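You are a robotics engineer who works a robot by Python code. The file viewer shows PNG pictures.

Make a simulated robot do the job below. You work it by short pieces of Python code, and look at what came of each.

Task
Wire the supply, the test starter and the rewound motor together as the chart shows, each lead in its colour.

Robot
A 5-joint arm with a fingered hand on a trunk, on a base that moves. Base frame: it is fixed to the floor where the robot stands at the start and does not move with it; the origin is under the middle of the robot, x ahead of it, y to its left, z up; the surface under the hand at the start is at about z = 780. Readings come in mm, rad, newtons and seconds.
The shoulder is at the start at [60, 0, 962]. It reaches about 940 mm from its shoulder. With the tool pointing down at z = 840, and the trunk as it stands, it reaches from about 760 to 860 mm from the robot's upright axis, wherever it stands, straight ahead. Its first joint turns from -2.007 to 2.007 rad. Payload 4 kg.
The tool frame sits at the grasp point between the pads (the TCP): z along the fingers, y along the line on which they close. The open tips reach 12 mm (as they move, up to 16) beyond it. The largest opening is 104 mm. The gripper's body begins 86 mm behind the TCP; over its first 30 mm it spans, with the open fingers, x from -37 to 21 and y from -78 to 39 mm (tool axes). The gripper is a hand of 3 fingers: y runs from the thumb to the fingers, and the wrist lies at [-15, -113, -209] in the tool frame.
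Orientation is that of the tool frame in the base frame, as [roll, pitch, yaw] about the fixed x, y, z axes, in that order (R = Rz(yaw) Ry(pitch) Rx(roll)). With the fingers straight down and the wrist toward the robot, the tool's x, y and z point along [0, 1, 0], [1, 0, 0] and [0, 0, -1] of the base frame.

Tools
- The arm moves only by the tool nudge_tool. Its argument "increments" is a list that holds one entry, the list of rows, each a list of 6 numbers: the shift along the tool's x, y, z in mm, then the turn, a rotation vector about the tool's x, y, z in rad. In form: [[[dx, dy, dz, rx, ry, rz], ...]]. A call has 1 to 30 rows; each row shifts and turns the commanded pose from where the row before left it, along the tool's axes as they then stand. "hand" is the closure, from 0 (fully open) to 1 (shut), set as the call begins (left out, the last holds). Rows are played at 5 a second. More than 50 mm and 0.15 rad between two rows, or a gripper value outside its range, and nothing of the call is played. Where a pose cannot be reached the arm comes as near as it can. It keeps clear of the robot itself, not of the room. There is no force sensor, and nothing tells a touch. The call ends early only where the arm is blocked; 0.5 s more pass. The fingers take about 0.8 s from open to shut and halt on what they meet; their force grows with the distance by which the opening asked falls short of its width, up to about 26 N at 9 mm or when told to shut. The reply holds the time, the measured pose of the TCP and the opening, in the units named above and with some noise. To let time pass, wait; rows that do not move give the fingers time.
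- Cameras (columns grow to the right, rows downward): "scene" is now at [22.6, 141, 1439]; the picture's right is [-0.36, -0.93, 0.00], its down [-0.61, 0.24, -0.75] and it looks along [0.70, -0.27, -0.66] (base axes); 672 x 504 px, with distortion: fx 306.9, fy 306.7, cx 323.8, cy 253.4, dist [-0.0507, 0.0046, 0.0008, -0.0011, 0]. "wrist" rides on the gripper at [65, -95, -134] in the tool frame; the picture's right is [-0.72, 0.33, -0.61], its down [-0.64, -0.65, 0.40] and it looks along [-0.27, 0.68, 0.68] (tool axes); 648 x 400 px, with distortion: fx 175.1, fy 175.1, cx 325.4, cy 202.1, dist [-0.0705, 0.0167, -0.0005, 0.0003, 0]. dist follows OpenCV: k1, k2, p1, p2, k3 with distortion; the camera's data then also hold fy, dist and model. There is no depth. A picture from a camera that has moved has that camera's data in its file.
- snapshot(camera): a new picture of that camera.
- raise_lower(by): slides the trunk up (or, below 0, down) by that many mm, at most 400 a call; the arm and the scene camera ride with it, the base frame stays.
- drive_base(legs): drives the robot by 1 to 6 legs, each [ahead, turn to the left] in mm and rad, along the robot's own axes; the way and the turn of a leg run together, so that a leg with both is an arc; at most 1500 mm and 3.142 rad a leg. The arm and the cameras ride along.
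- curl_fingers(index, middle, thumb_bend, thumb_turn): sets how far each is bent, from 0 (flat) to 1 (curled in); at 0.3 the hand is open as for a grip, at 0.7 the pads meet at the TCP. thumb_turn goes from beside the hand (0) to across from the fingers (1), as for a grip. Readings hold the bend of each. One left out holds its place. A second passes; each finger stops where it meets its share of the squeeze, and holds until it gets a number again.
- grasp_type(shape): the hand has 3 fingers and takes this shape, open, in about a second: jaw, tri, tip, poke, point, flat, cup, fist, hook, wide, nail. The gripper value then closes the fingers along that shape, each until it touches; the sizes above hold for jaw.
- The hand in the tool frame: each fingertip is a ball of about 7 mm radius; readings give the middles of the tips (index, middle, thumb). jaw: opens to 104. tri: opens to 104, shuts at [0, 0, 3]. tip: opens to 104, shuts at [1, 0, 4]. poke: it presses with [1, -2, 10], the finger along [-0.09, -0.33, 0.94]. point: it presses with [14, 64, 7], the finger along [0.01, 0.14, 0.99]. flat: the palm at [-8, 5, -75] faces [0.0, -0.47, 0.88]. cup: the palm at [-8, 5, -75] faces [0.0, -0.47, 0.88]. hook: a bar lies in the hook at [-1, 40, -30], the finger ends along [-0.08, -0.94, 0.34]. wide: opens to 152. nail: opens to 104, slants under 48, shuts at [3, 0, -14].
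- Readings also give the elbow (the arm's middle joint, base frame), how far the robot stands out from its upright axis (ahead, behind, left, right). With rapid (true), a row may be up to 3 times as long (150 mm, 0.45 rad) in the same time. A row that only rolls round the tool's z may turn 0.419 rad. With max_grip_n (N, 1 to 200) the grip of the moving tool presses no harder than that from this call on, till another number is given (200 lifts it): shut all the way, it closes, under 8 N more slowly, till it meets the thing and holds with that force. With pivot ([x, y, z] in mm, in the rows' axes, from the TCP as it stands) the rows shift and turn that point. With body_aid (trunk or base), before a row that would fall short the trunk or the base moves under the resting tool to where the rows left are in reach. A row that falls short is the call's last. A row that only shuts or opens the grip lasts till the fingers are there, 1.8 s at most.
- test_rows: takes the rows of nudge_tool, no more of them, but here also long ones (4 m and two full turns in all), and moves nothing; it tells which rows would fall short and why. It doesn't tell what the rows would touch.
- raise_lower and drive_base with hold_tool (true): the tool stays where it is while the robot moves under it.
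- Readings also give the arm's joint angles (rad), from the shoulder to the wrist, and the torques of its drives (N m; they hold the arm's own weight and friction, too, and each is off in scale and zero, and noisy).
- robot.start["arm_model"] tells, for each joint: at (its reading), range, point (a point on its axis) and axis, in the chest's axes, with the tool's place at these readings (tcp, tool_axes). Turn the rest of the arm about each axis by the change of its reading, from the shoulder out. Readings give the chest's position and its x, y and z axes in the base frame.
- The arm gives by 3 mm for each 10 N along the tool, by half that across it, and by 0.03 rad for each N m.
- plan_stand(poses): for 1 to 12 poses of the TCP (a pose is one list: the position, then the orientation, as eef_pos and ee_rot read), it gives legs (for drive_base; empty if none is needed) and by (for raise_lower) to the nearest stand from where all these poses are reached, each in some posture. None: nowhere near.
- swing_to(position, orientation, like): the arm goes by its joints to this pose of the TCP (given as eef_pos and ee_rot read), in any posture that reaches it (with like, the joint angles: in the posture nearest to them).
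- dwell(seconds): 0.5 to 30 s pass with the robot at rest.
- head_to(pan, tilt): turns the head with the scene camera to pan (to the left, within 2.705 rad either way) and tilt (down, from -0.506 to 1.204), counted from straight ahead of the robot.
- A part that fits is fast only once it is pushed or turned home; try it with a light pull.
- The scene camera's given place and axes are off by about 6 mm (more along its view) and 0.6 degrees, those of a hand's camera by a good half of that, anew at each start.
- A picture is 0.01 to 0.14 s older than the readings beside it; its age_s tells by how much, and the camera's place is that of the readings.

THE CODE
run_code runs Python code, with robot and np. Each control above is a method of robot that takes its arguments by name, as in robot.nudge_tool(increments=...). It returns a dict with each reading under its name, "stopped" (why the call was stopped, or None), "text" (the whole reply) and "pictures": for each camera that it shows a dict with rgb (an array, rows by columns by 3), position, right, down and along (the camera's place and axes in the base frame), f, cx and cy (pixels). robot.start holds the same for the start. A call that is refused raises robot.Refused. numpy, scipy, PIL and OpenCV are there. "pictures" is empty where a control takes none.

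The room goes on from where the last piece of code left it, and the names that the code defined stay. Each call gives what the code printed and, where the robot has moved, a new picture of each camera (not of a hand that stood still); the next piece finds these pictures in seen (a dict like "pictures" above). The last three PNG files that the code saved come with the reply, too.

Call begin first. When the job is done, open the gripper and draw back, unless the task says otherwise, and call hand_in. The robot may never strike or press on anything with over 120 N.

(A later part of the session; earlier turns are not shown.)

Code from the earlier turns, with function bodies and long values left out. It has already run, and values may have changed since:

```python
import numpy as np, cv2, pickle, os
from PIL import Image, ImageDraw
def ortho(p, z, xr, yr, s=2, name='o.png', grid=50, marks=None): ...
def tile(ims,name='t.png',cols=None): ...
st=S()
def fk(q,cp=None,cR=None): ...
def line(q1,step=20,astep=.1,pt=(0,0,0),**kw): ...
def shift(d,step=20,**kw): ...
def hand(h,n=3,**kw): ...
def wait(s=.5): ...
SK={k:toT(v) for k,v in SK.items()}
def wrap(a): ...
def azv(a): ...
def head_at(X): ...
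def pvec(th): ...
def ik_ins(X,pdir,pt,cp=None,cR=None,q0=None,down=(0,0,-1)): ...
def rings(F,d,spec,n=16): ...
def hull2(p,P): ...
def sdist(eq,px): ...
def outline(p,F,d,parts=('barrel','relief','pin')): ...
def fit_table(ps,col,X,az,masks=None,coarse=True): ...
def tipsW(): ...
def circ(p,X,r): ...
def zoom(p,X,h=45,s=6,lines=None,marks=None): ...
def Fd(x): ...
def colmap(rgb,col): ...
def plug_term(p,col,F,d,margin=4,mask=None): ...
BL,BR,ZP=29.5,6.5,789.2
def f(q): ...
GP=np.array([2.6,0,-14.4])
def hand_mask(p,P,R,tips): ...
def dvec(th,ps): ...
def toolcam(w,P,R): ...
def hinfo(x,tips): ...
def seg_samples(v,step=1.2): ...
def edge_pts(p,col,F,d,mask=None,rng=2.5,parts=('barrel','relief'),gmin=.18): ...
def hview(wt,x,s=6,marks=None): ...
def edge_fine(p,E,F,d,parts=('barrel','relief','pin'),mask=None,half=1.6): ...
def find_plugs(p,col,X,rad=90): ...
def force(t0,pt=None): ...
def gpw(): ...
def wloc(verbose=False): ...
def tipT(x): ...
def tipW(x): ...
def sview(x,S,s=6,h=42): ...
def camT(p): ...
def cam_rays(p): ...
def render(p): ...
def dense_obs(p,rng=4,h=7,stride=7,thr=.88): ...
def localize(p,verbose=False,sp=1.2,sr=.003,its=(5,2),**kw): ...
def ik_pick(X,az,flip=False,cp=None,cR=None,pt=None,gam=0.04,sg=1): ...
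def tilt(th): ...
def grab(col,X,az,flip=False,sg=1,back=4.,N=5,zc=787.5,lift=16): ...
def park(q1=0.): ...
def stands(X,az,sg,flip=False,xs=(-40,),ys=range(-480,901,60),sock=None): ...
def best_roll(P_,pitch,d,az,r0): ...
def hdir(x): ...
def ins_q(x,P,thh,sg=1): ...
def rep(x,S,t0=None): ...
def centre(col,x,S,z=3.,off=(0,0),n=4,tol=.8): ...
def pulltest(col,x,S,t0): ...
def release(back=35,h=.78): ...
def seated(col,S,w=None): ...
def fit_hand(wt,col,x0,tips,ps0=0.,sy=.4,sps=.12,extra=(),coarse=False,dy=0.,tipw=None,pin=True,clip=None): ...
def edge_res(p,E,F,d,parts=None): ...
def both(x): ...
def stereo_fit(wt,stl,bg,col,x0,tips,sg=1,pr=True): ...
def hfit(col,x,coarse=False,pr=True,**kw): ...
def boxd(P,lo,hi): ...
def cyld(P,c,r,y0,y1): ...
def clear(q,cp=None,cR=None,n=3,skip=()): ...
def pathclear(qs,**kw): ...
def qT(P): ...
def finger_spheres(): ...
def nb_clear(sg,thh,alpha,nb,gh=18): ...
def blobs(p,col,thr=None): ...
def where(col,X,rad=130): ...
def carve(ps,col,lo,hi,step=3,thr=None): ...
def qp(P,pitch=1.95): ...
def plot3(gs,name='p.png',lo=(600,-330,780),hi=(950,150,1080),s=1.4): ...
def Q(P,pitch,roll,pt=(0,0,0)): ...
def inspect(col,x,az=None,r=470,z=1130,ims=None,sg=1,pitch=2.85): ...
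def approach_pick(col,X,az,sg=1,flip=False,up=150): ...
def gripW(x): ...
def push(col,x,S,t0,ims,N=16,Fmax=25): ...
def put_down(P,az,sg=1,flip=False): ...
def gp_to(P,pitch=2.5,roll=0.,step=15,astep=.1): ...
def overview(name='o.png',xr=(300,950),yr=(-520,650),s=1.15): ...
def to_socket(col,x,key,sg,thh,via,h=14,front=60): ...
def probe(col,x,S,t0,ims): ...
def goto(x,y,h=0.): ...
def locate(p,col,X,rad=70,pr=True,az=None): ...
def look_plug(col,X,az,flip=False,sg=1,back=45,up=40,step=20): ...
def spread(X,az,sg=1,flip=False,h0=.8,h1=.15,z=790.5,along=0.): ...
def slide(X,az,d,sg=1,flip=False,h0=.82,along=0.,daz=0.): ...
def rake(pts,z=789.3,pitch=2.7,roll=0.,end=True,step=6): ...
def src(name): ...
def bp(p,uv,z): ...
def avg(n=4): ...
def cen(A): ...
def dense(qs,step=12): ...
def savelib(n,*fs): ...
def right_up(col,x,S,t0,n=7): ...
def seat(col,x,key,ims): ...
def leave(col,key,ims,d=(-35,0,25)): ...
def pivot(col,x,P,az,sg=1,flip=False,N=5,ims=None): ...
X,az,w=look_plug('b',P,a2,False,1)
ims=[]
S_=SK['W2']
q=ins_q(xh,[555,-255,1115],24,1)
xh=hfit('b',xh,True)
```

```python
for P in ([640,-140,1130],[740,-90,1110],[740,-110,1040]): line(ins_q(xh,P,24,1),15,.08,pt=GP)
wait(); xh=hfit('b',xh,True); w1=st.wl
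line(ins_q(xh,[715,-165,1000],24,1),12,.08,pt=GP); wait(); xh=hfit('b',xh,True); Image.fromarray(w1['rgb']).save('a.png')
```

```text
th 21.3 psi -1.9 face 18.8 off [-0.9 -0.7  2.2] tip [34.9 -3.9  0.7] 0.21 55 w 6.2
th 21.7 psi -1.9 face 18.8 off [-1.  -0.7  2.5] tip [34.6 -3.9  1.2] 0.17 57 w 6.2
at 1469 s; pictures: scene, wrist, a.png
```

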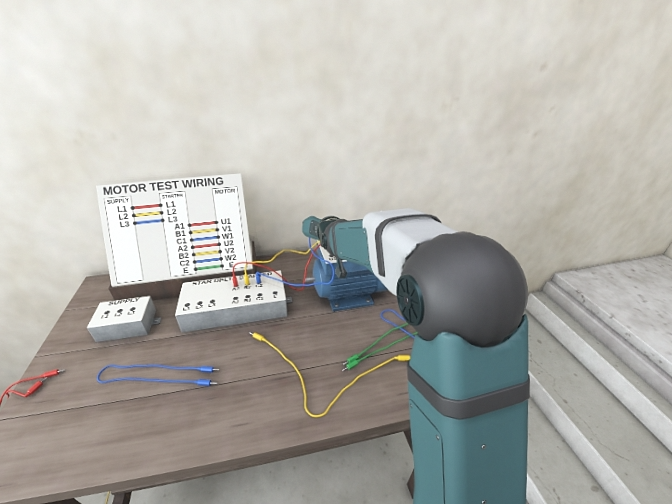

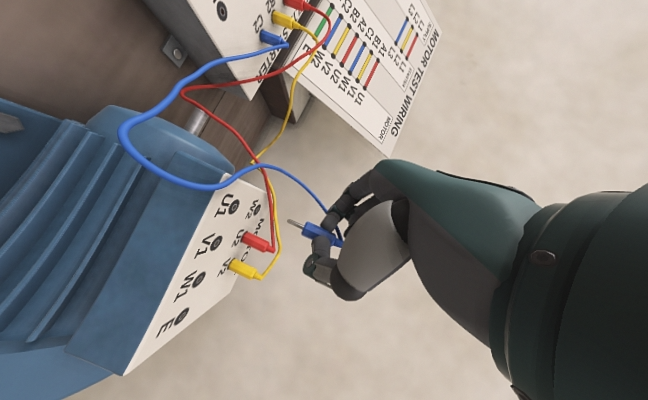

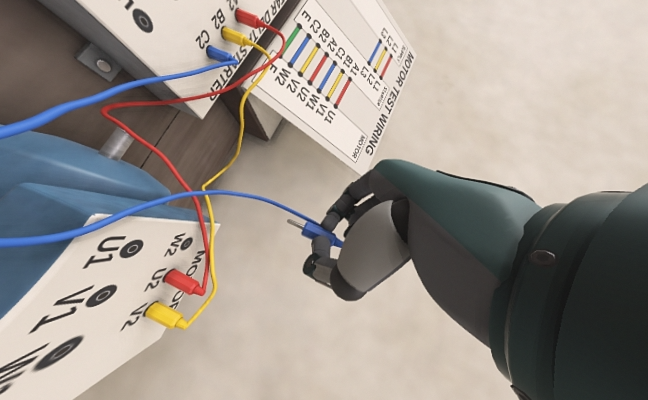

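```python
line(ins_q(xh,S_+[-40,0,16],22,1),10,.08,pt=GP); wait(); xh=hfit('b',xh)
line(ins_q(xh,S_+[0,0,13],22,1),7,.08,pt=GP); wait(); xh=hfit('b',xh); rep(xh,S_); tile([sview(xh,S_,8)],'t.png')
```

```text
th 22.2 psi -1.9 face 18.7 off [-1.  -0.7  2.3] tip [34.5 -3.9  1.3] 0.16 54 w 6.2
th 21.7 psi -1.9 face 18.7 off [-0.9 -0.7  2.3] tip [34.6 -3.9  1. ] 0.15 56 w 6.2
 tip [ 0.1 -0.2 15. ] dir [-0.02 -0.02] th 22 F None w 6.2 nl 388 fit 0.15/56
at 1473 s; pictures: scene, wrist, t.png
```

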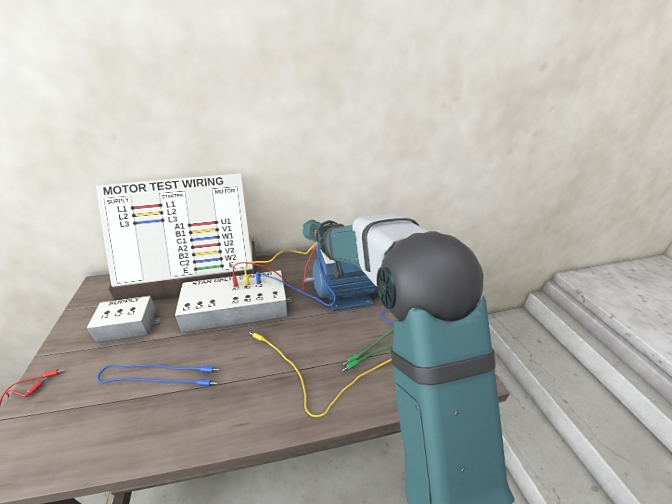

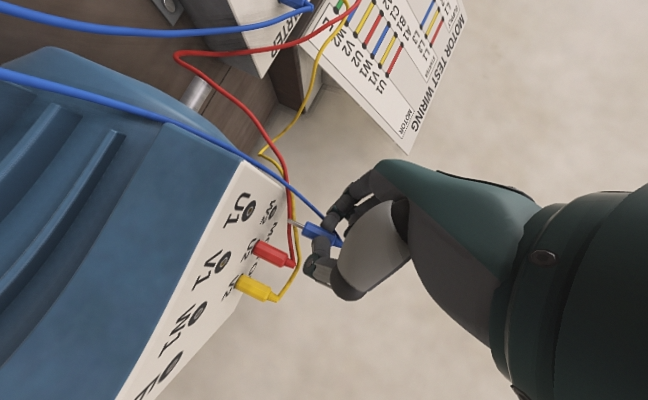

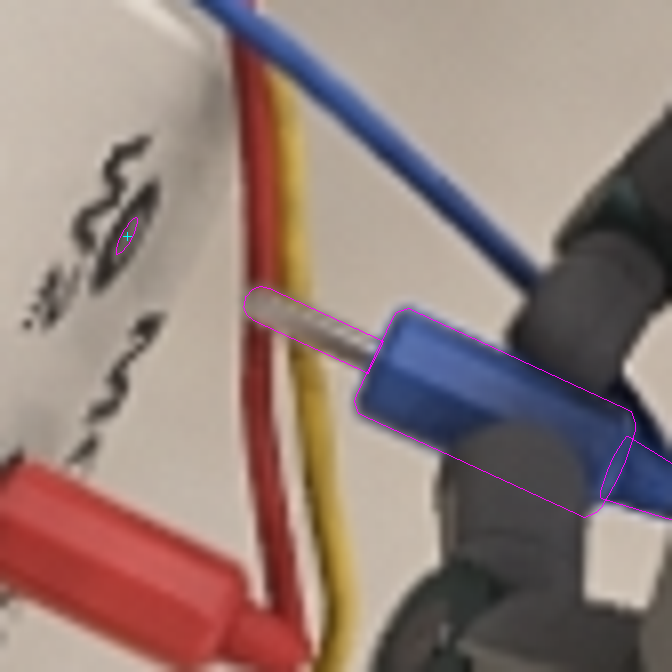

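```python
ims=[]; xh,ok=seat('b',xh,'W2',ims); tile(ims,'t.png')
```

```text
tip [-0.2  0.5  5.5] dir [-0.03 -0.02] th 21 F None w 6.2 nl 342 fit 0.14/54
 tip [-0.1  0.8  3.3] dir [-0.04 -0.01] th 21 F [-0.4 -0.1  0.5] w 6.2 nl 334 fit 0.12/53
 tip [-0.   0.8  1.3] dir [-0.04 -0.01] th 20 F [-0.5 -0.2  0.4] w 6.2 nl 317 fit 0.17/53
 tip [ 0.3  0.8 -1.2] dir [-0.03 -0.01] th 21 F [-0.8 -0.1  0.5] w 6.2 nl 306 fit 0.16/52
 tip [ 0.3  0.3 -2.7] dir [-0.04 -0.01] th 21 F [-0.9 -0.5  0.7] w 6.2 nl 294 fit 0.13/59
 tip [ 0.7 -0.1 -4.2] dir [-0.02 -0.03] th 22 F [-0.3 -0.1  1.8] w 6.2 nl 267 fit 0.18/57
 tip [ 1.2 -0.2 -5.1] dir [-0.01 -0.04] th 23 F [-0.9 -0.1  3.2] w 6.4 nl 266 fit 0.16/54
 tip [ 1.4 -0.8 -7.4] dir [ 0.03 -0.06] th 25 F [5.5 4.1 4.4] w 4.9 nl 241 fit 0.14/59
 tip [ 1.2 -1.  -9.1] dir [ 0.03 -0.06] th 25 F [5.2 4.6 4.2] w 4.9 nl 225 fit 0.10/59
 tip [ 1.  -0.8 -9.3] dir [ 0.02 -0.04] th 24 F [5.1 4.7 7.8] w 4.9 nl 224 fit 0.12/59
 tip [ 1.1 -0.9 -9.7] dir [ 0.04 -0.06] th 26 F [4.2 1.8 9.8] w 4.9 nl 215 fit 0.20/56
 tip [ 1.5 -1.  -9.9] dir [ 0.05 -0.07] th 26 F [ 6.3  0.7 11.3] w 4.9 nl 211 fit 0.19/54
 tip [ 2.1 -1.2 -9.8] dir [ 0.06 -0.07] th 27 F [ 5.8 -0.  14. ] w 4.9 nl 212 fit 0.18/52
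 tip [ 2.9 -1.6 -9.8] dir [ 0.08 -0.09] th 29 F [ 6.5  1.3 16.2] w 4.9 nl 215 fit 0.23/49
 tip [  2.6  -1.3 -10.3] dir [ 0.08 -0.08] th 28 F [ 8.2  1.2 17.3] w 5.0 nl 212 fit 0.17/45
 tip [  2.4  -1.6 -10.3] dir [ 0.08 -0.08] th 28 F [ 9.1  0.8 19.3] w 5.0 nl 215 fit 0.22/43
 tip [  3.   -1.6 -10.5] dir [ 0.09 -0.09] th 29 F [ 6.1  1.  23.1] w 5.0 nl 215 fit 0.22/40
 tip [  3.   -1.2 -10.8] dir [ 0.07 -0.07] th 27 F [ 6.8 -0.2 25.8] w 5.0 nl 214 fit 0.13/42
at 1484 s; pictures: scene, wrist, t.png
```

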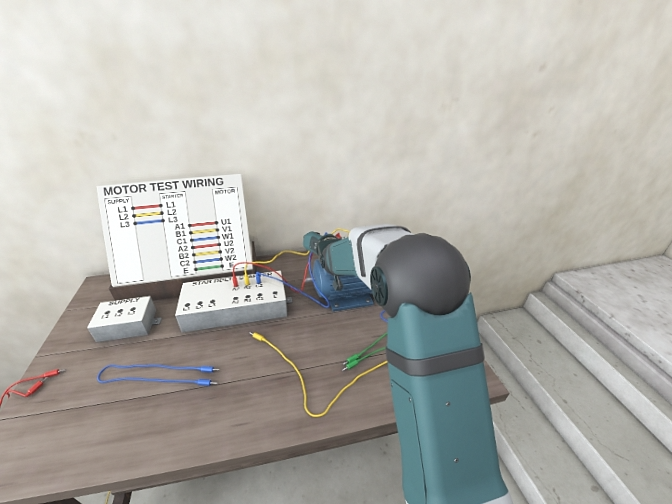

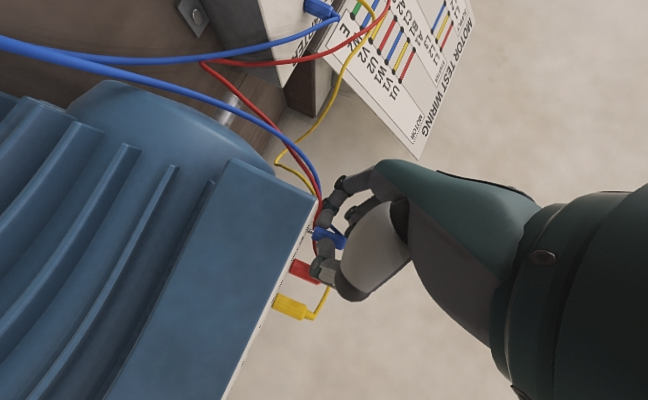

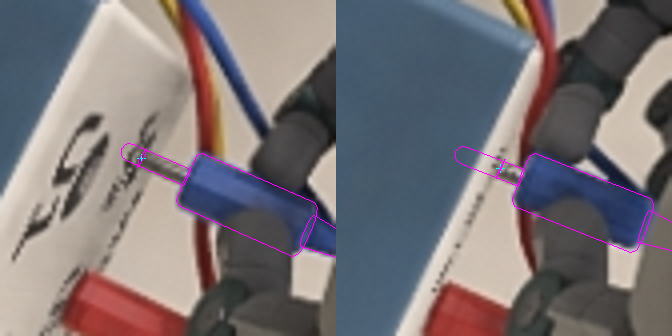

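```python
print(hinfo(xh,st.tips),st.tips, st.r['bend'])
t0=st.t0; up=st.pt[2]-fk(st.qc)[0][2]; print(up); shift([0,0,up*.8],3); wait(); xh=hfit('b',xh); rep(xh,S_,t0); print(st.tips); tile([sview(xh,S_,8)],'t.png')
```

```text
th 27.4 psi -1.9 face 8.8 off [-1.  -0.9  1.9] tip [24.8 -3.6 -0.3] [[  8.6   8.3 -12.5]
 [ -9.3  -2.8 -59.1]
 [ -0.9 -12.1 -14.7]] [0.74, 1.0, 0.5, 1.0]
15.319708112091348
th 27.8 psi -1.9 face 8.9 off [-1.2 -1.6  2.2] tip [25.8 -3.6 -0.1] 0.18 43 w 4.9
 tip [  2.5  -1.6 -10.7] dir [ 0.07 -0.08] th 28 F [6.3 2.5 6.7] w 4.9 nl 216 fit 0.18/43
[[  9.7   9.8 -12.6]
 [ -9.3  -2.8 -59.1]
 [  0.1 -12.2 -15.1]]
at 1486 s; pictures: scene, wrist, t.png
```

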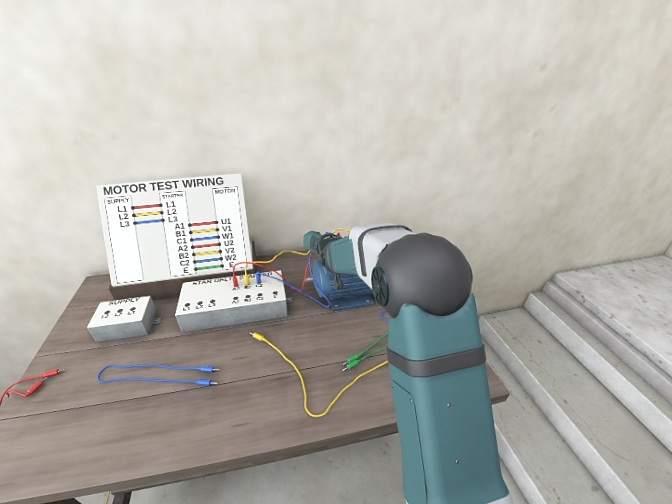

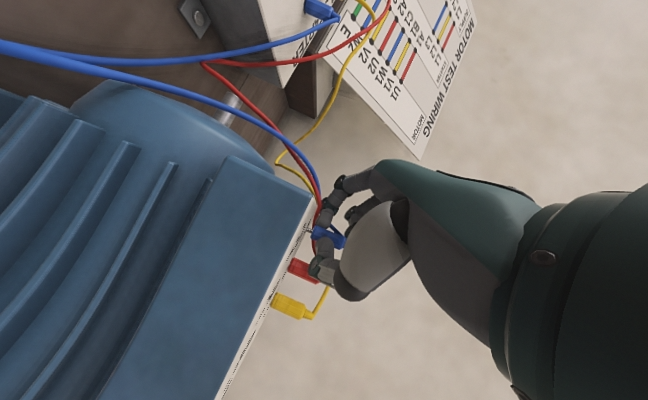

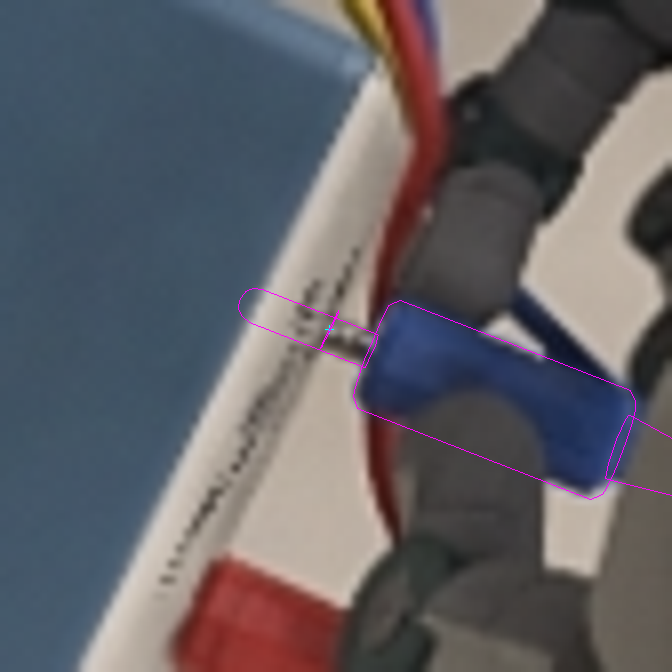

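```python
shift([0,0,2.5],3); hand(.78,5); shift([0,0,8],4); wait(); w=wloc(); print(st.tips, force(t0).round(1))
dz,im=seated('b',S_+[0,0,5.5],w); print('face height',5.5+dz); print('GP rel socket',(gpw()-S_).round(1))
tile([im,zoom(w,S_+[0,0,18],42,8)],'t.png')
```

```text
[[  2.   18.7 -13.8]
 [ -9.7  -4.5 -46. ]
 [  1.  -19.7 -14.5]] [-0.2 -0.   0.2]
face height 5.270118931110387
GP rel socket [-0.6  3.  23.3]
at 1490 s; pictures: scene, wrist, t.png
```

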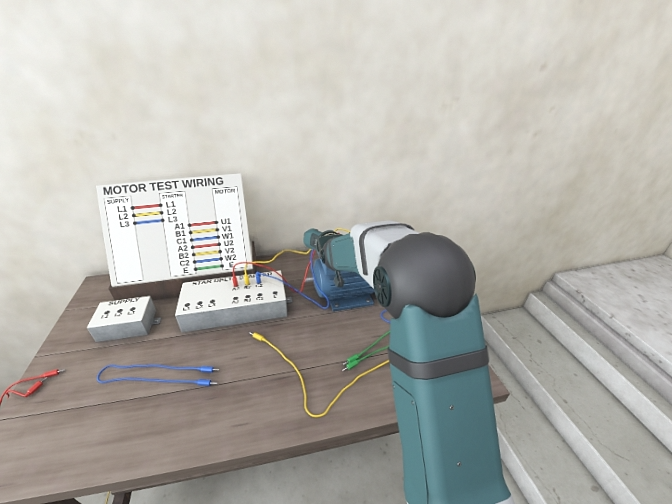

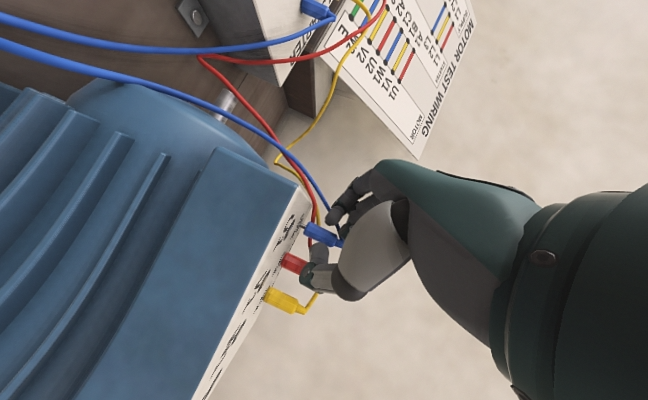

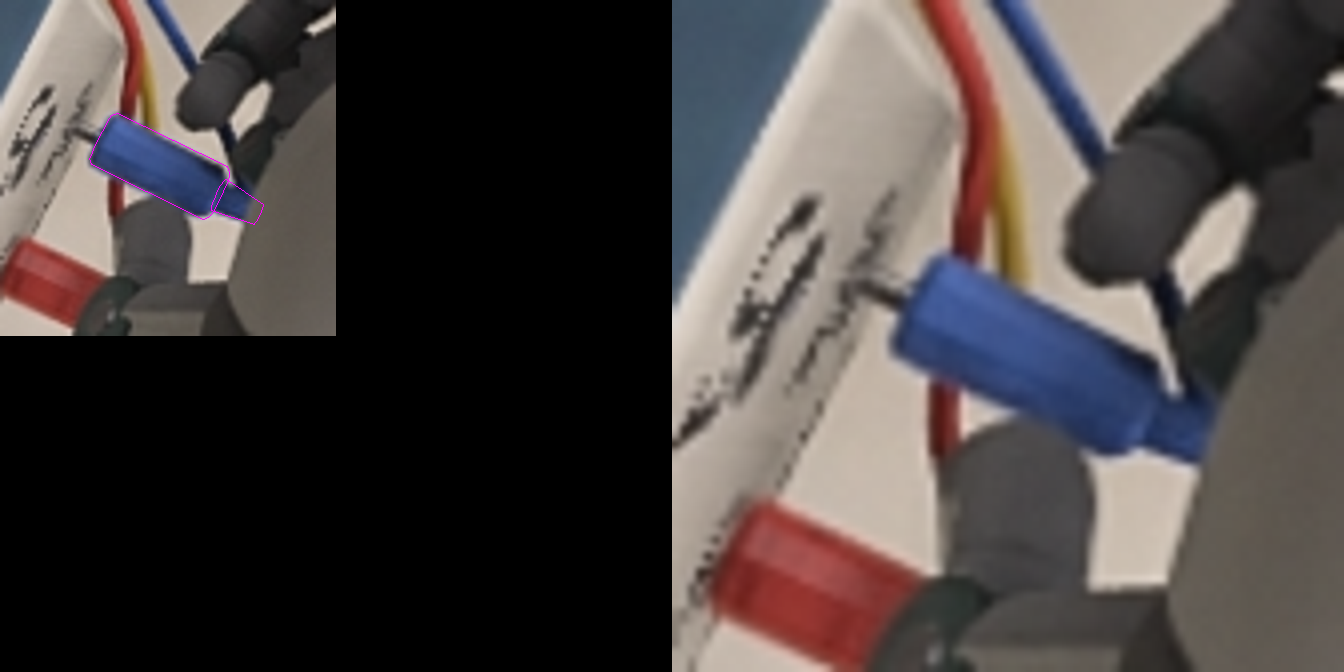

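```python
code='''
def repush(col,key,hf,ims,N=18,Fmax=24):
    """open hand beside a plug that stands hf short of home: pinch anew and push straight"""
    S=SK[key]
    for i in range(2):
        wloc(); d=S+[0,0,hf+22]-gpw(); shift(d,4); wait()
    wloc(); print('GP',(gpw()-S).round(1)); t0=st.tau.copy(); st.t0=t0; hand(1.0,6,max_grip_n=N); wait(); wloc(); print('closed',st.w,force(t0).round(1),st.tips[[0,2]].ravel())
    R=st.Rt; l=R.T@[0,0,-1.]; x=np.r_[R.T@(S+[0,0,hf]-st.pt),np.arctan2(l[2],l[0]),np.arcsin(l[1])]; mid=(st.tips[0]+st.tips[2])/2; st.ps=x[4]; st.ycen=(x[:3]+l*((mid-x[:3])@l))[1]
    x=hfit(col,x); rep(x,S,t0)
    for i in range(14):
        F=force(t0); lat=np.clip(F[:2]*.15,-.7,.7)*(np.linalg.norm(F[:2])>2.5)
        shift([lat[0],lat[1],-2.2]); x=hfit(col,x,pr=False); T=rep(x,S,t0); F=force(t0)
        if T[2]<-15.2 or F[2]>Fmax or st.w<1.5: break
    ok=T[2]<-15.2
    if ok and F[2]<15: shift([0,0,-min(3,(16-F[2])*.6)]); x=hfit(col,x,pr=False); rep(x,S,t0)
    ims.append(sview(x,S,4))
    if ok: ok=pulltest(col,x,S,t0); print('holds',ok)
    return x,ok
'''
open('/workdir/runs/start0/lib25.py','a').write(code); exec(code)
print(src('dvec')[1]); ims=[]; xh,ok=repush('b','W2',5.3,ims); tile(ims,'t.png')
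```

```text
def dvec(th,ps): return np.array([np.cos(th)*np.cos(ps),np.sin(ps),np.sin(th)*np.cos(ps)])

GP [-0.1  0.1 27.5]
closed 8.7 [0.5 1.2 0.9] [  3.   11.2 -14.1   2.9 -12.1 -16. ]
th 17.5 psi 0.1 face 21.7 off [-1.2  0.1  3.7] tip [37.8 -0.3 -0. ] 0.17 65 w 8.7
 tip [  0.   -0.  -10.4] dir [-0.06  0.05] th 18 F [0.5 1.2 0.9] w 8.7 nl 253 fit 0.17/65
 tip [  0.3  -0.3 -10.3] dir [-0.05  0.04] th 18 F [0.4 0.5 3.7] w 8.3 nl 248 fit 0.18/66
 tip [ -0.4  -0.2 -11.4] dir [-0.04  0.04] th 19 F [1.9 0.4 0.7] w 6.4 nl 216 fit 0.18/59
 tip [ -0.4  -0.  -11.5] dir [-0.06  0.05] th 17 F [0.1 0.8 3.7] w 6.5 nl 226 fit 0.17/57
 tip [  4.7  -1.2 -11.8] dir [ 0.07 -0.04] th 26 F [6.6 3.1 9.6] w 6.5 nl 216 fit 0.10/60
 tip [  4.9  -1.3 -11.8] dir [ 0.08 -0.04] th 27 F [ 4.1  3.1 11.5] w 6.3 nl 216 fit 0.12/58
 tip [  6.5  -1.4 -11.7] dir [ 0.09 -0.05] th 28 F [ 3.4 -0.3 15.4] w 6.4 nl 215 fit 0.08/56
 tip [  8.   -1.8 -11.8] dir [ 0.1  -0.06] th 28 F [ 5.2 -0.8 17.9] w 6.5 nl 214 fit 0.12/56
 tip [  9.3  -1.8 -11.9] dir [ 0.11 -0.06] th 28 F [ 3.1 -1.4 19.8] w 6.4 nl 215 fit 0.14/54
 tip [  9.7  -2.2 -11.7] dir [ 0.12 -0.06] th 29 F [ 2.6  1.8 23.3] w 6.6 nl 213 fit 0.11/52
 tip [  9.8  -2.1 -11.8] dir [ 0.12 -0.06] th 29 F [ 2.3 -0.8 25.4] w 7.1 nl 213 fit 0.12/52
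at 1501 s; pictures: scene, wrist, t.png
```

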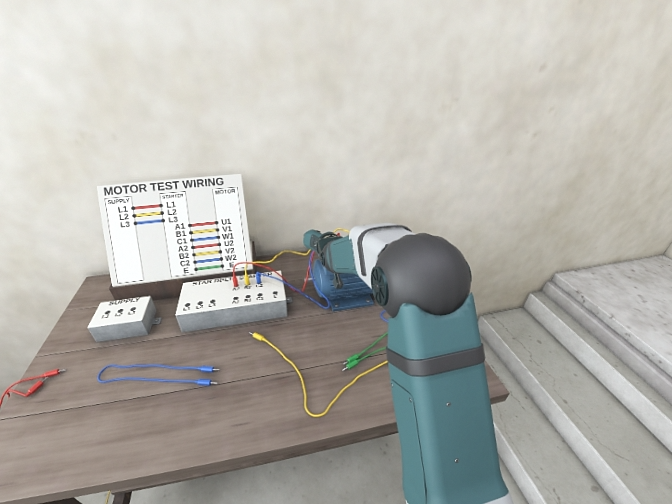

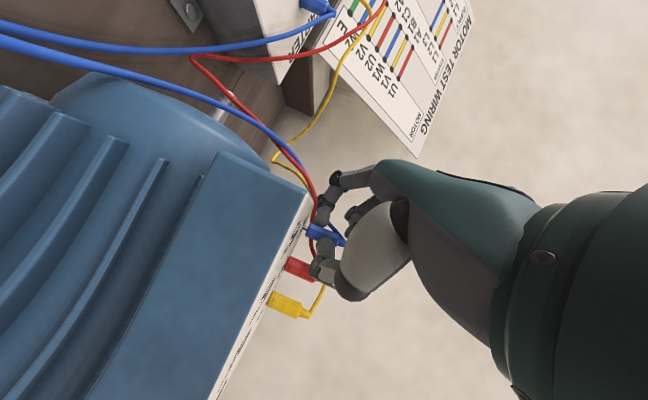

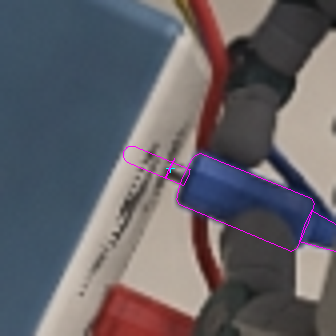

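```python
print(hinfo(xh,st.tips),st.tips[[0,2]].ravel(),BL); t0=st.t0
up=st.pt[2]-fk(st.qc)[0][2]; print(up); shift([0,0,up],3); hand(.78,5); wait(); w=wloc(); print(force(t0).round(1),(gpw()-S_).round(1))
shift(S_+[0,0,41]-gpw(),5); wait(); w=wloc(); dz,im=seated('b',S_+[0,0,4.5],w); print('face height',4.5+dz,(gpw()-S_).round(1)); print(clear(st.qc))
tile([zoom(w,S_+[0,0,18],42,8)],'t.png')
```

```text
th 29.1 psi 0.0 face 14.4 off [-2.8  1.1  5. ] tip [28.8 -0.3  5.9] [ 11.2   9.  -12.5  -1.1 -11.8 -15.4] 29.5
15.544995338558579
[-0.3  0.2  0.1] [ 1.6  0.7 21.4]
face height 4.480595405877525 [ 0.7  1.3 41.1]
[(17, 'thIP', 'plugU2'), (32, 'thIP', 'tbox'), (38, 'thIP', 'plugV2')]
at 1507 s; pictures: scene, wrist, t.png
```

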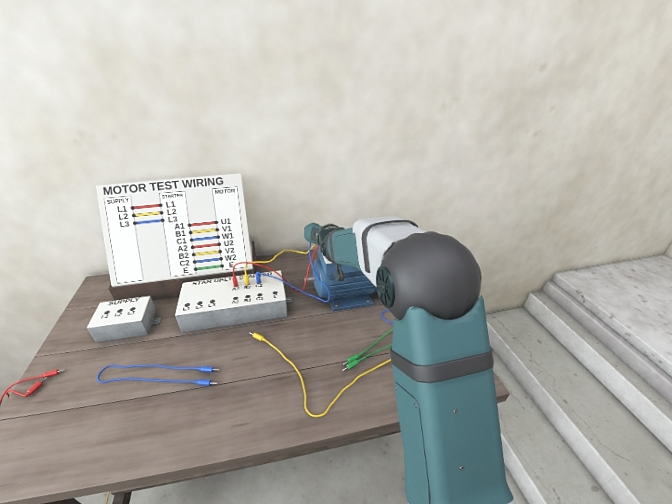

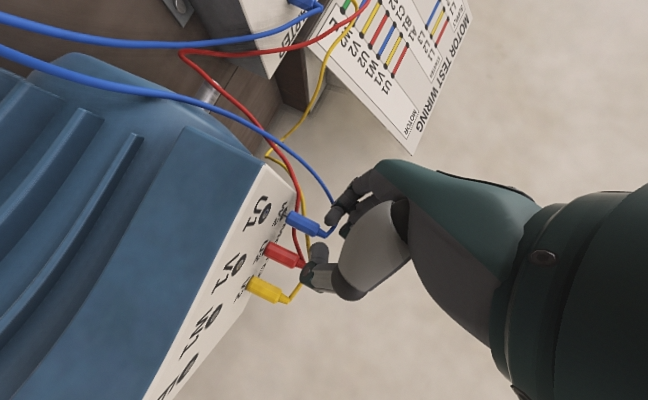

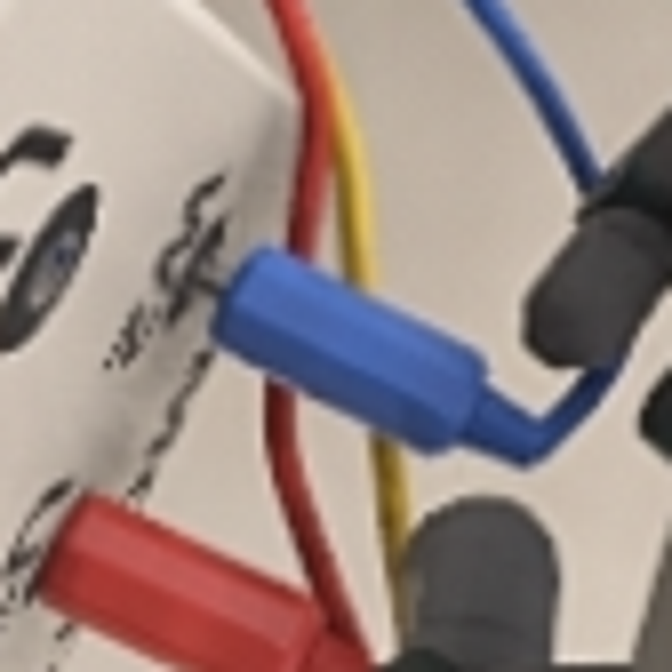

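```python
code='''
def shoulder(col,key,hf,ims,N=13,Fmax=28):
    """pinch the relief, bear on the barrel's shoulder and push home"""
    S=SK[key]
    for i in range(2):
        wloc(); shift(S+[0,0,hf+35.5]-gpw(),4); wait()
    wloc(); print('GP',(gpw()-S).round(1)); t0=st.tau.copy(); st.t0=t0; hand(1.0,6,max_grip_n=N); wait(); print('closed',st.w,force(t0).round(1),st.tips[[0,2]].ravel())
    ims.append(zoom(wloc(),S+[0,0,22],42,4))
    for i in range(14):
        shift([0,0,-2.]); wait(); w=wloc(); F=force(t0); dz,im=seated(col,S+[0,0,hf],w); hf+=dz
        print(' face %.1f'%hf,'GP',(gpw()-S).round(1),'F',F.round(1),st.w,st.tips[[0,2]].ravel())
        if F[2]>Fmax or (hf<.8 and F[2]>12) or gpw()[2]-S[2]<hf+24: break
    ims.append(zoom(w,S+[0,0,22],42,4)); up=st.pt[2]-fk(st.qc)[0][2]; shift([0,0,up],4); return hf
'''
open('/workdir/runs/start0/lib25.py','a').write(code); exec(code)
ims=[]; hf=shoulder('b','W2',4.5,ims); tile(ims,'t.png')
```

```text
GP [-0.3 -0.2 40.4]
closed 0.1 [ 3.7 -0.2  2.7] [  4.6   8.  -12.    1.9  -8.2 -16.6]
 face 4.5 GP [ 1.5 -0.  43.8] F [ 5.  -0.6 10.5] 0.1 [  7.8   6.4 -11.6   2.6  -6.3 -17.9]
 face 4.4 GP [ 1.4 -0.3 43.8] F [ 7.9  0.1 13.1] 0.1 [  7.8   6.4 -11.6   2.6  -6.3 -17.9]
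 face 4.3 GP [ 1.5  0.1 43.6] F [ 7.5 -0.9 16.6] 0.1 [  7.8   6.4 -11.6   2.6  -6.3 -17.9]
 face 4.2 GP [ 1.4 -0.  43.4] F [ 8.4 -0.5 19.9] 0.1 [  7.8   6.4 -11.6   1.3  -5.7 -16.5]
 face 4.0 GP [ 1.4 -0.1 43.1] F [ 8.8 -0.3 23.5] 0.1 [  7.8   6.4 -11.6   1.3  -5.7 -16.5]
 face 3.8 GP [ 1.5  0.1 42.7] F [ 9.2 -0.9 27.3] 0.1 [  7.3   7.6 -12.7   1.3  -5.7 -16.5]
 face 3.7 GP [ 1.6  0.1 42.5] F [10.1 -0.9 28.9] 0.1 [  7.3   7.6 -12.7   1.3  -5.7 -16.5]
at 1520 s; pictures: scene, wrist, t.png
```

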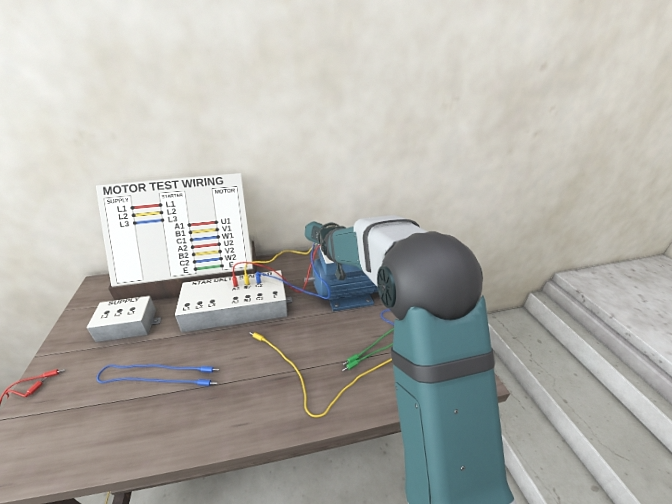

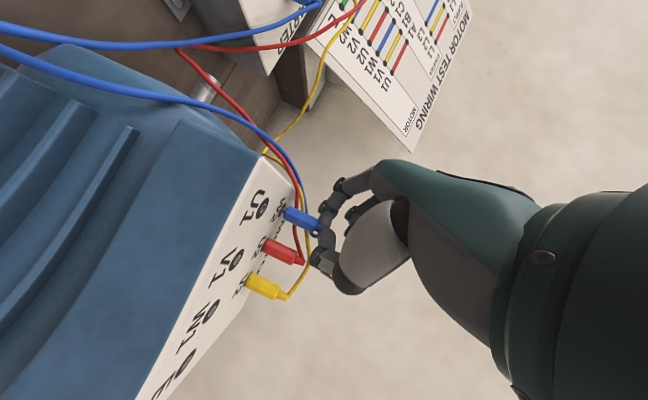

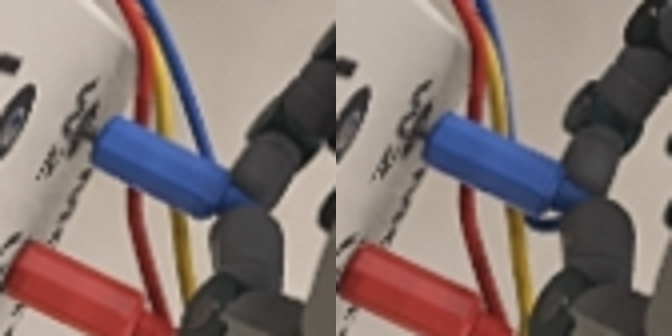

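```python
t0=st.t0; hf=3.9
def stat(tag=''):
    global hf
    wait(); w=wloc(); F=force(t0); dz,im=seated('b',S_+[0,0,hf],w); hf+=dz
    print(tag,' face %.1f'%hf,'GP',(gpw()-S_).round(1),'F',F.round(1),'dtau',(st.tau-t0).round(2),st.w,st.tips[[0,2]].ravel()); return F,w
F,w=stat('start'); ims=[]
for i in range(6):
    if F[2]>13: break
    shift([.5,0,-2]); F,w=stat('down')
ims.append(zoom(w,S_+[0,0,22],42,4))
for i in range(4):
    if hf<1: break
    shift([1,0,0]); F,w=stat('+x')
    if F[0]<-2: break
ims.append(zoom(w,S_+[0,0,22],42,4)); tile(ims,'t.png')
```

```text
start  face 3.8 GP [ 0.2 -0.9 42.8] F [ 4.4 -0.9 -2.4] dtau [-0.55 -1.89 -0.22 -0.06 -0.02] 0.1 [  5.4   6.1 -12.4   0.9  -5.3 -16.2]
down  face 3.9 GP [ 0.2 -1.  42.5] F [ 3.8 -0.4 -0.5] dtau [-0.23 -0.5   0.65  0.28  0.03] 0.1 [  5.4   6.1 -12.4   0.9  -5.3 -16.2]
down  face 3.9 GP [ 0.6 -0.1 41.7] F [ 6.2 -1.6  8. ] dtau [-1.    5.53  5.53  2.5   0.3 ] 0.1 [  7.2   5.5 -11.8   1.8  -5.3 -17.1]
down  face 3.9 GP [ 0.6 -0.3 41.2] F [ 2.7 -0.   4.5] dtau [0.03 3.15 2.96 1.26 0.15] 0.1 [  4.9   6.1 -11.9   0.   -5.  -16.4]
down  face 4.0 GP [ 1.2 -0.  41. ] F [ 1.1 -1.2  8.4] dtau [-0.85  5.96  4.49  2.03  0.26] 0.1 [  3.9   4.8 -12.3   0.   -5.  -16.4]
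down  face 4.3 GP [ 1.4 -0.1 38.2] F [ 1.1 -1.   7.8] dtau [-0.67  5.54  4.26  1.8   0.2 ] 0.1 [  3.9   4.8 -12.3   0.   -5.  -16.4]
down  face 4.3 GP [ 2.   0.1 37.1] F [ 0.4 -1.1  8.6] dtau [-0.75  6.15  4.49  1.93  0.24] 0.1 [  3.9   4.8 -12.3   0.   -5.  -16.4]
+x  face 4.3 GP [ 2.6 -0.2 37. ] F [-0.5 -0.6  8.5] dtau [-0.45  6.08  4.17  1.86  0.23] 0.1 [  3.9   4.8 -12.3   0.   -5.  -16.4]
+x  face 4.4 GP [ 2.8 -0.  36.9] F [-0.3 -1.9  8.3] dtau [-1.35  5.99  4.17  1.81  0.25] 0.1 [  3.9   4.8 -12.3   0.1  -5.5 -16.5]
+x  face 4.2 GP [ 3.7  0.2 37. ] F [-2.9 -2.7  8.3] dtau [-2.02  6.01  3.48  1.55  0.25] 0.1 [  3.9   4.8 -12.3   0.1  -5.5 -16.5]
at 1529 s; pictures: scene, wrist, t.png
```

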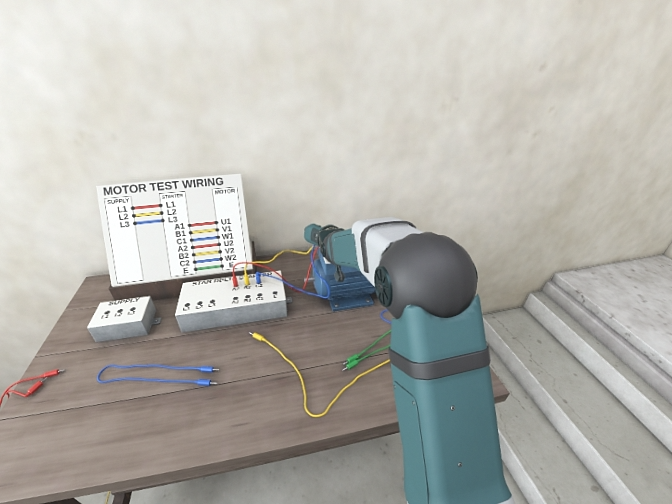

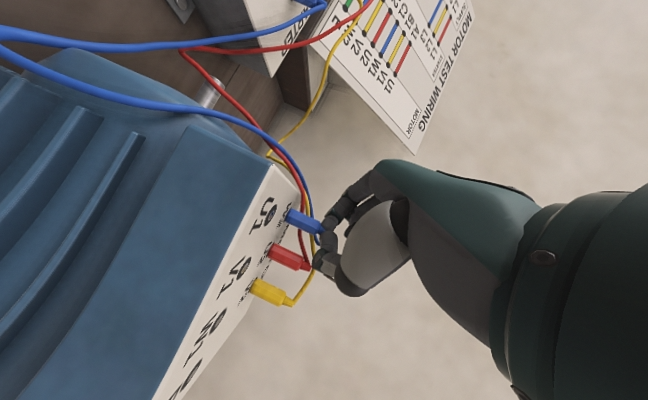

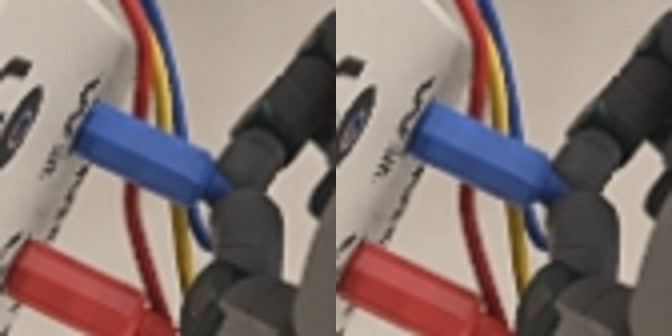

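```python
hf=0.; shift([-.8,-.5,-3]); F,w=stat('press'); up=st.pt[2]-fk(st.qc)[0][2]; shift([0,0,up],4); hand(.78,5)
for i in range(2): wloc(); shift(S_+[0,0,21]-gpw(),4); wait()
t0=st.tau.copy(); hand(1.0,6,max_grip_n=12); F,w=stat('closed')
for i in range(5):
    shift([0,0,1.3]); F,w=stat('pull')
    if F[2]<-3: break
shift([0,0,-1.3*(i+1)]); ims=[]; leave('b','W2',ims); tile(ims,'t.png')
```

```text
press  face -0.1 GP [ 3.5 -0.2 36.6] F [-0.  -1.3 11. ] dtau [-0.94  7.89  5.61  2.42  0.28] 0.1 [  3.9   4.8 -12.3   0.1  -5.5 -16.5]
closed  face -1.1 GP [ 0.1 -0.2 20.9] F [2.5 4.4 0.1] dtau [ 3.21  0.07  0.73  0.27 -0.06] 7.1 [  3.    9.8 -13.3   2.6 -11.2 -15.9]
pull  face -1.5 GP [ 0.  -0.1 21. ] F [ 0.8  3.3 -1.5] dtau [ 2.38 -1.07 -0.51 -0.27 -0.08] 7.1 [  3.    9.8 -13.3   2.4 -12.2 -15.6]
pull  face -1.6 GP [ 0.  -0.2 21.6] F [ 2.6  4.5 -4.1] dtau [ 3.29 -2.95 -1.35 -0.7  -0.14] 6.5 [  3.    9.8 -13.3   2.4 -12.2 -15.6]
seat -0.4
at 1549 s; pictures: scene, wrist, t.png
```

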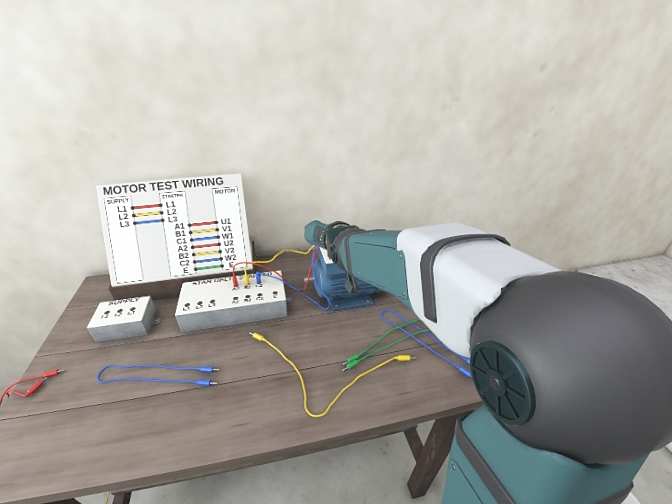

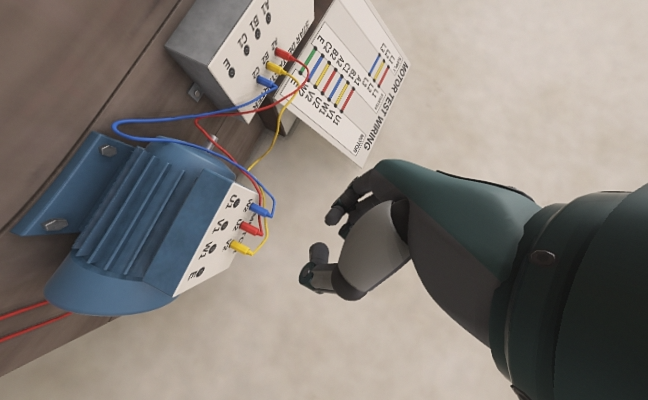

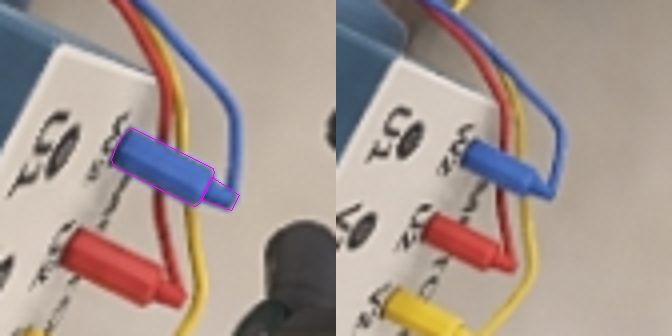

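```python
code='''
def push(col,x,S,t0,ims,N=15,Fmax=19,home=-15.2):
    hand(1.0,2,max_grip_n=N); x=hfit(col,x,pr=False); F=force(t0); stall=0
    for i in range(22):
        T=tipW(x)-S; lat=(S-gripW(x))[:2]; nl=np.linalg.norm(lat); nf=np.linalg.norm(F[:2])
        lat=lat*min(.7,2.5/max(nl,1e-6)) if (nl>1.2 and T[2]>-7) else lat*0
        if T[2]<=-7 and nf>1.5: lat=np.clip(F[:2]*.3,-1.3,1.3)
        dz=-1.2 if (nl>4 and T[2]>-7) else -2.2
        if T[2]<=-7 and nf>3.5 and F[2]>5: dz=-.6
        if F[2]>Fmax-3:
            dz=0; stall+=1
            if nf<=1.5: lat=azv(stall*2.2)[:2]*1.2
        shift([lat[0],lat[1],dz]); x=hfit(col,x,pr=False); T=rep(x,S,t0); F=force(t0)
        if T[2]<home or F[2]>Fmax+4 or stall>5 or st.w<1.5 or (F[2]>9 and T[2]>-4): break
    ok=T[2]<home
    if ok and F[2]<13:
        shift([0,0,-min(3.5,(14-F[2])*.6)]); x=hfit(col,x,pr=False); rep(x,S,t0)
    ims.append(sview(x,S,4)); return x,ok
'''
open('/workdir/runs/start0/lib25.py','a').write(code); exec(code)
gp_to([560,-200,1080],2.3,-.3,25,.12); gp_to([500,-400,900],2.6,0.,20,.12); wait(); w=wloc()
ortho(w,786,(340,700),(-520,-120),2.6,'a.png'); head_at([520,-300,790])
```

```text
at 1558 s; pictures: scene, wrist, a.png
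```

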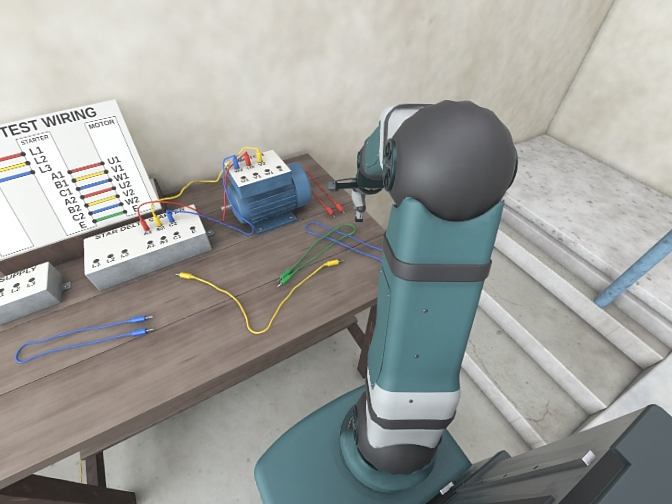

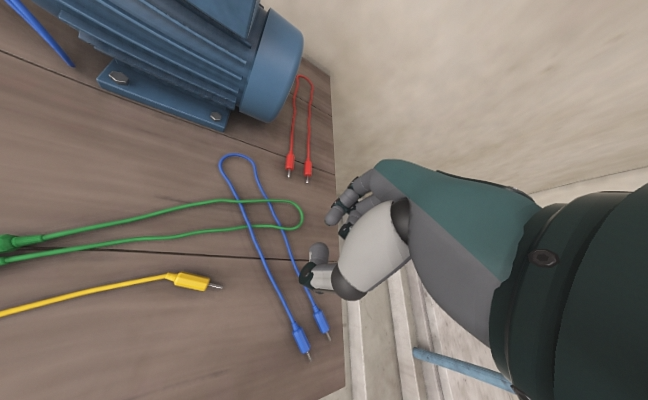

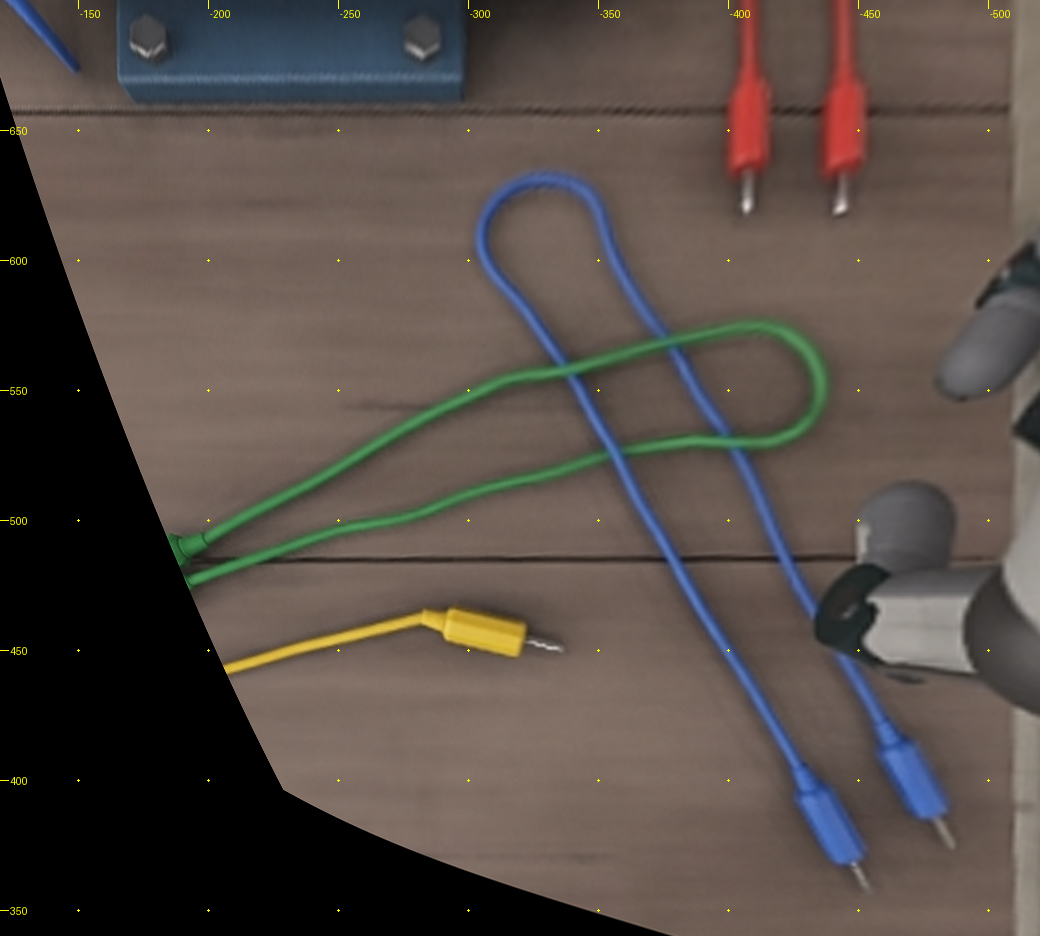

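```python
gp_to([520,-300,1080],2.5,0.,25,.12); goto(-40,-330,0)
line(Q([505,-250,850],2.7,0.3,GP),25); wait(); w=wloc(); ortho(w,786,(400,620),(-340,-110),4,'a.png')
```

```text
base [ -40.012 -324.808   -0.003]
at 1572 s; pictures: scene, wrist, a.png
```

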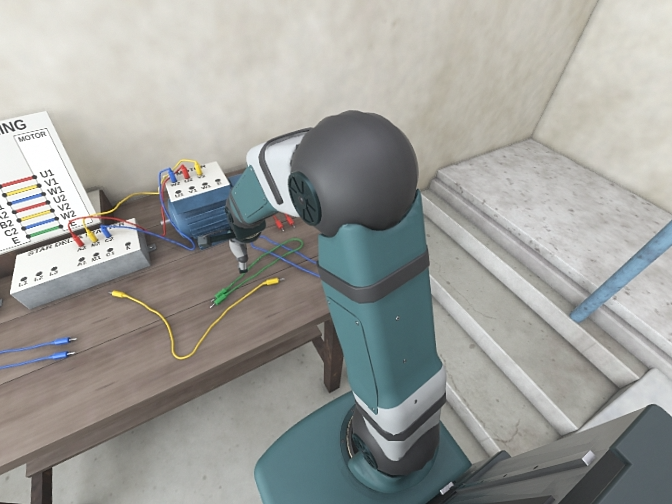

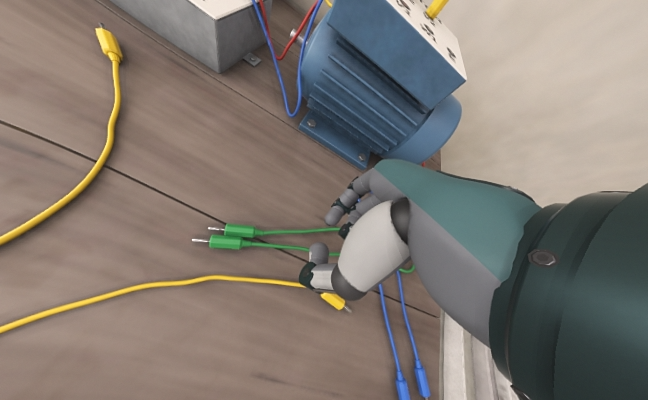

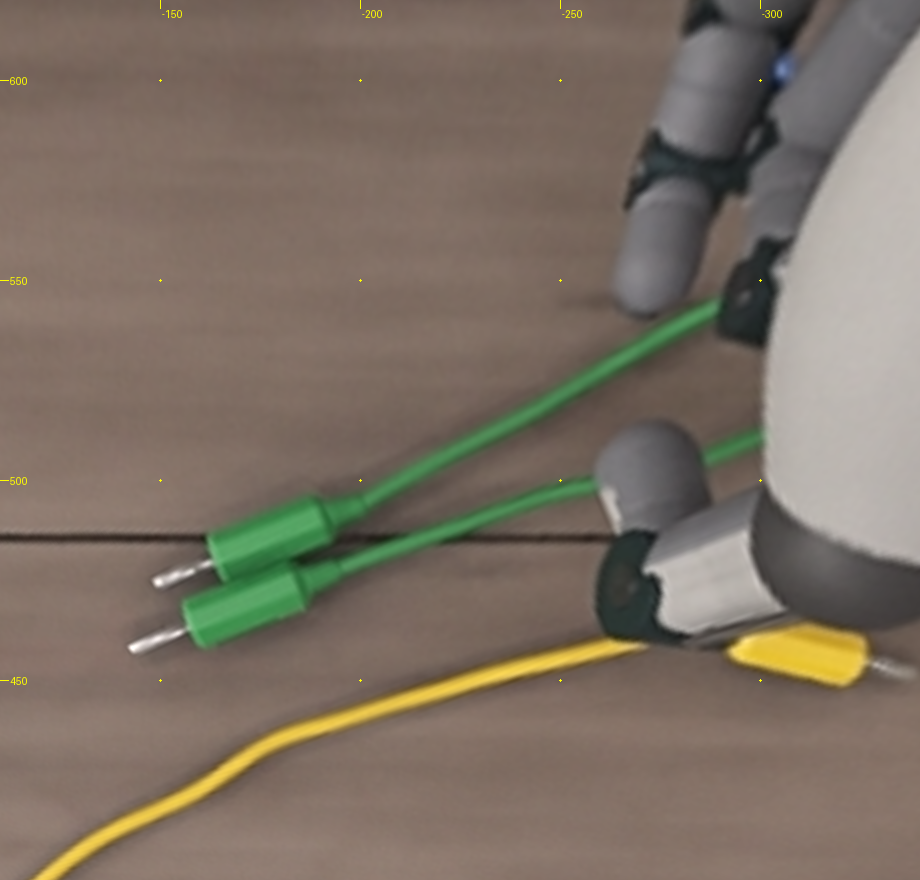

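```python
rake([(461,-128),(469,-152),(488,-160),(512,-167)],step=5)
line(Q([505,-240,850],2.7,0.3,GP),25); wait(); w=wloc(); ortho(w,786,(400,620),(-340,-110),4,'a.png'); print(find_plugs(w,'g',np.array([490.,-180,ZP]),60))
```

```text
rake down [-0.1  0.1  0.2] [2.  3.6 4.6]
[(array([ 479.333, -195.333,  789.2  ]), np.float64(5.235987755982989), np.float64(0.8197920918464661)), (array([ 470.   , -175.333,  789.2  ]), np.float64(1.9198621771937625), np.float64(1.2359395027160645)), (array([ 513.333, -183.333,  789.2  ]), np.float64(1.9198621771937625), np.float64(1.2252957820892334)), (array([ 519.333, -204.667,  789.2  ]), np.float64(4.886921905584122), np.float64(0.8177335858345032))]
at 1591 s; pictures: scene, wrist, a.png
```

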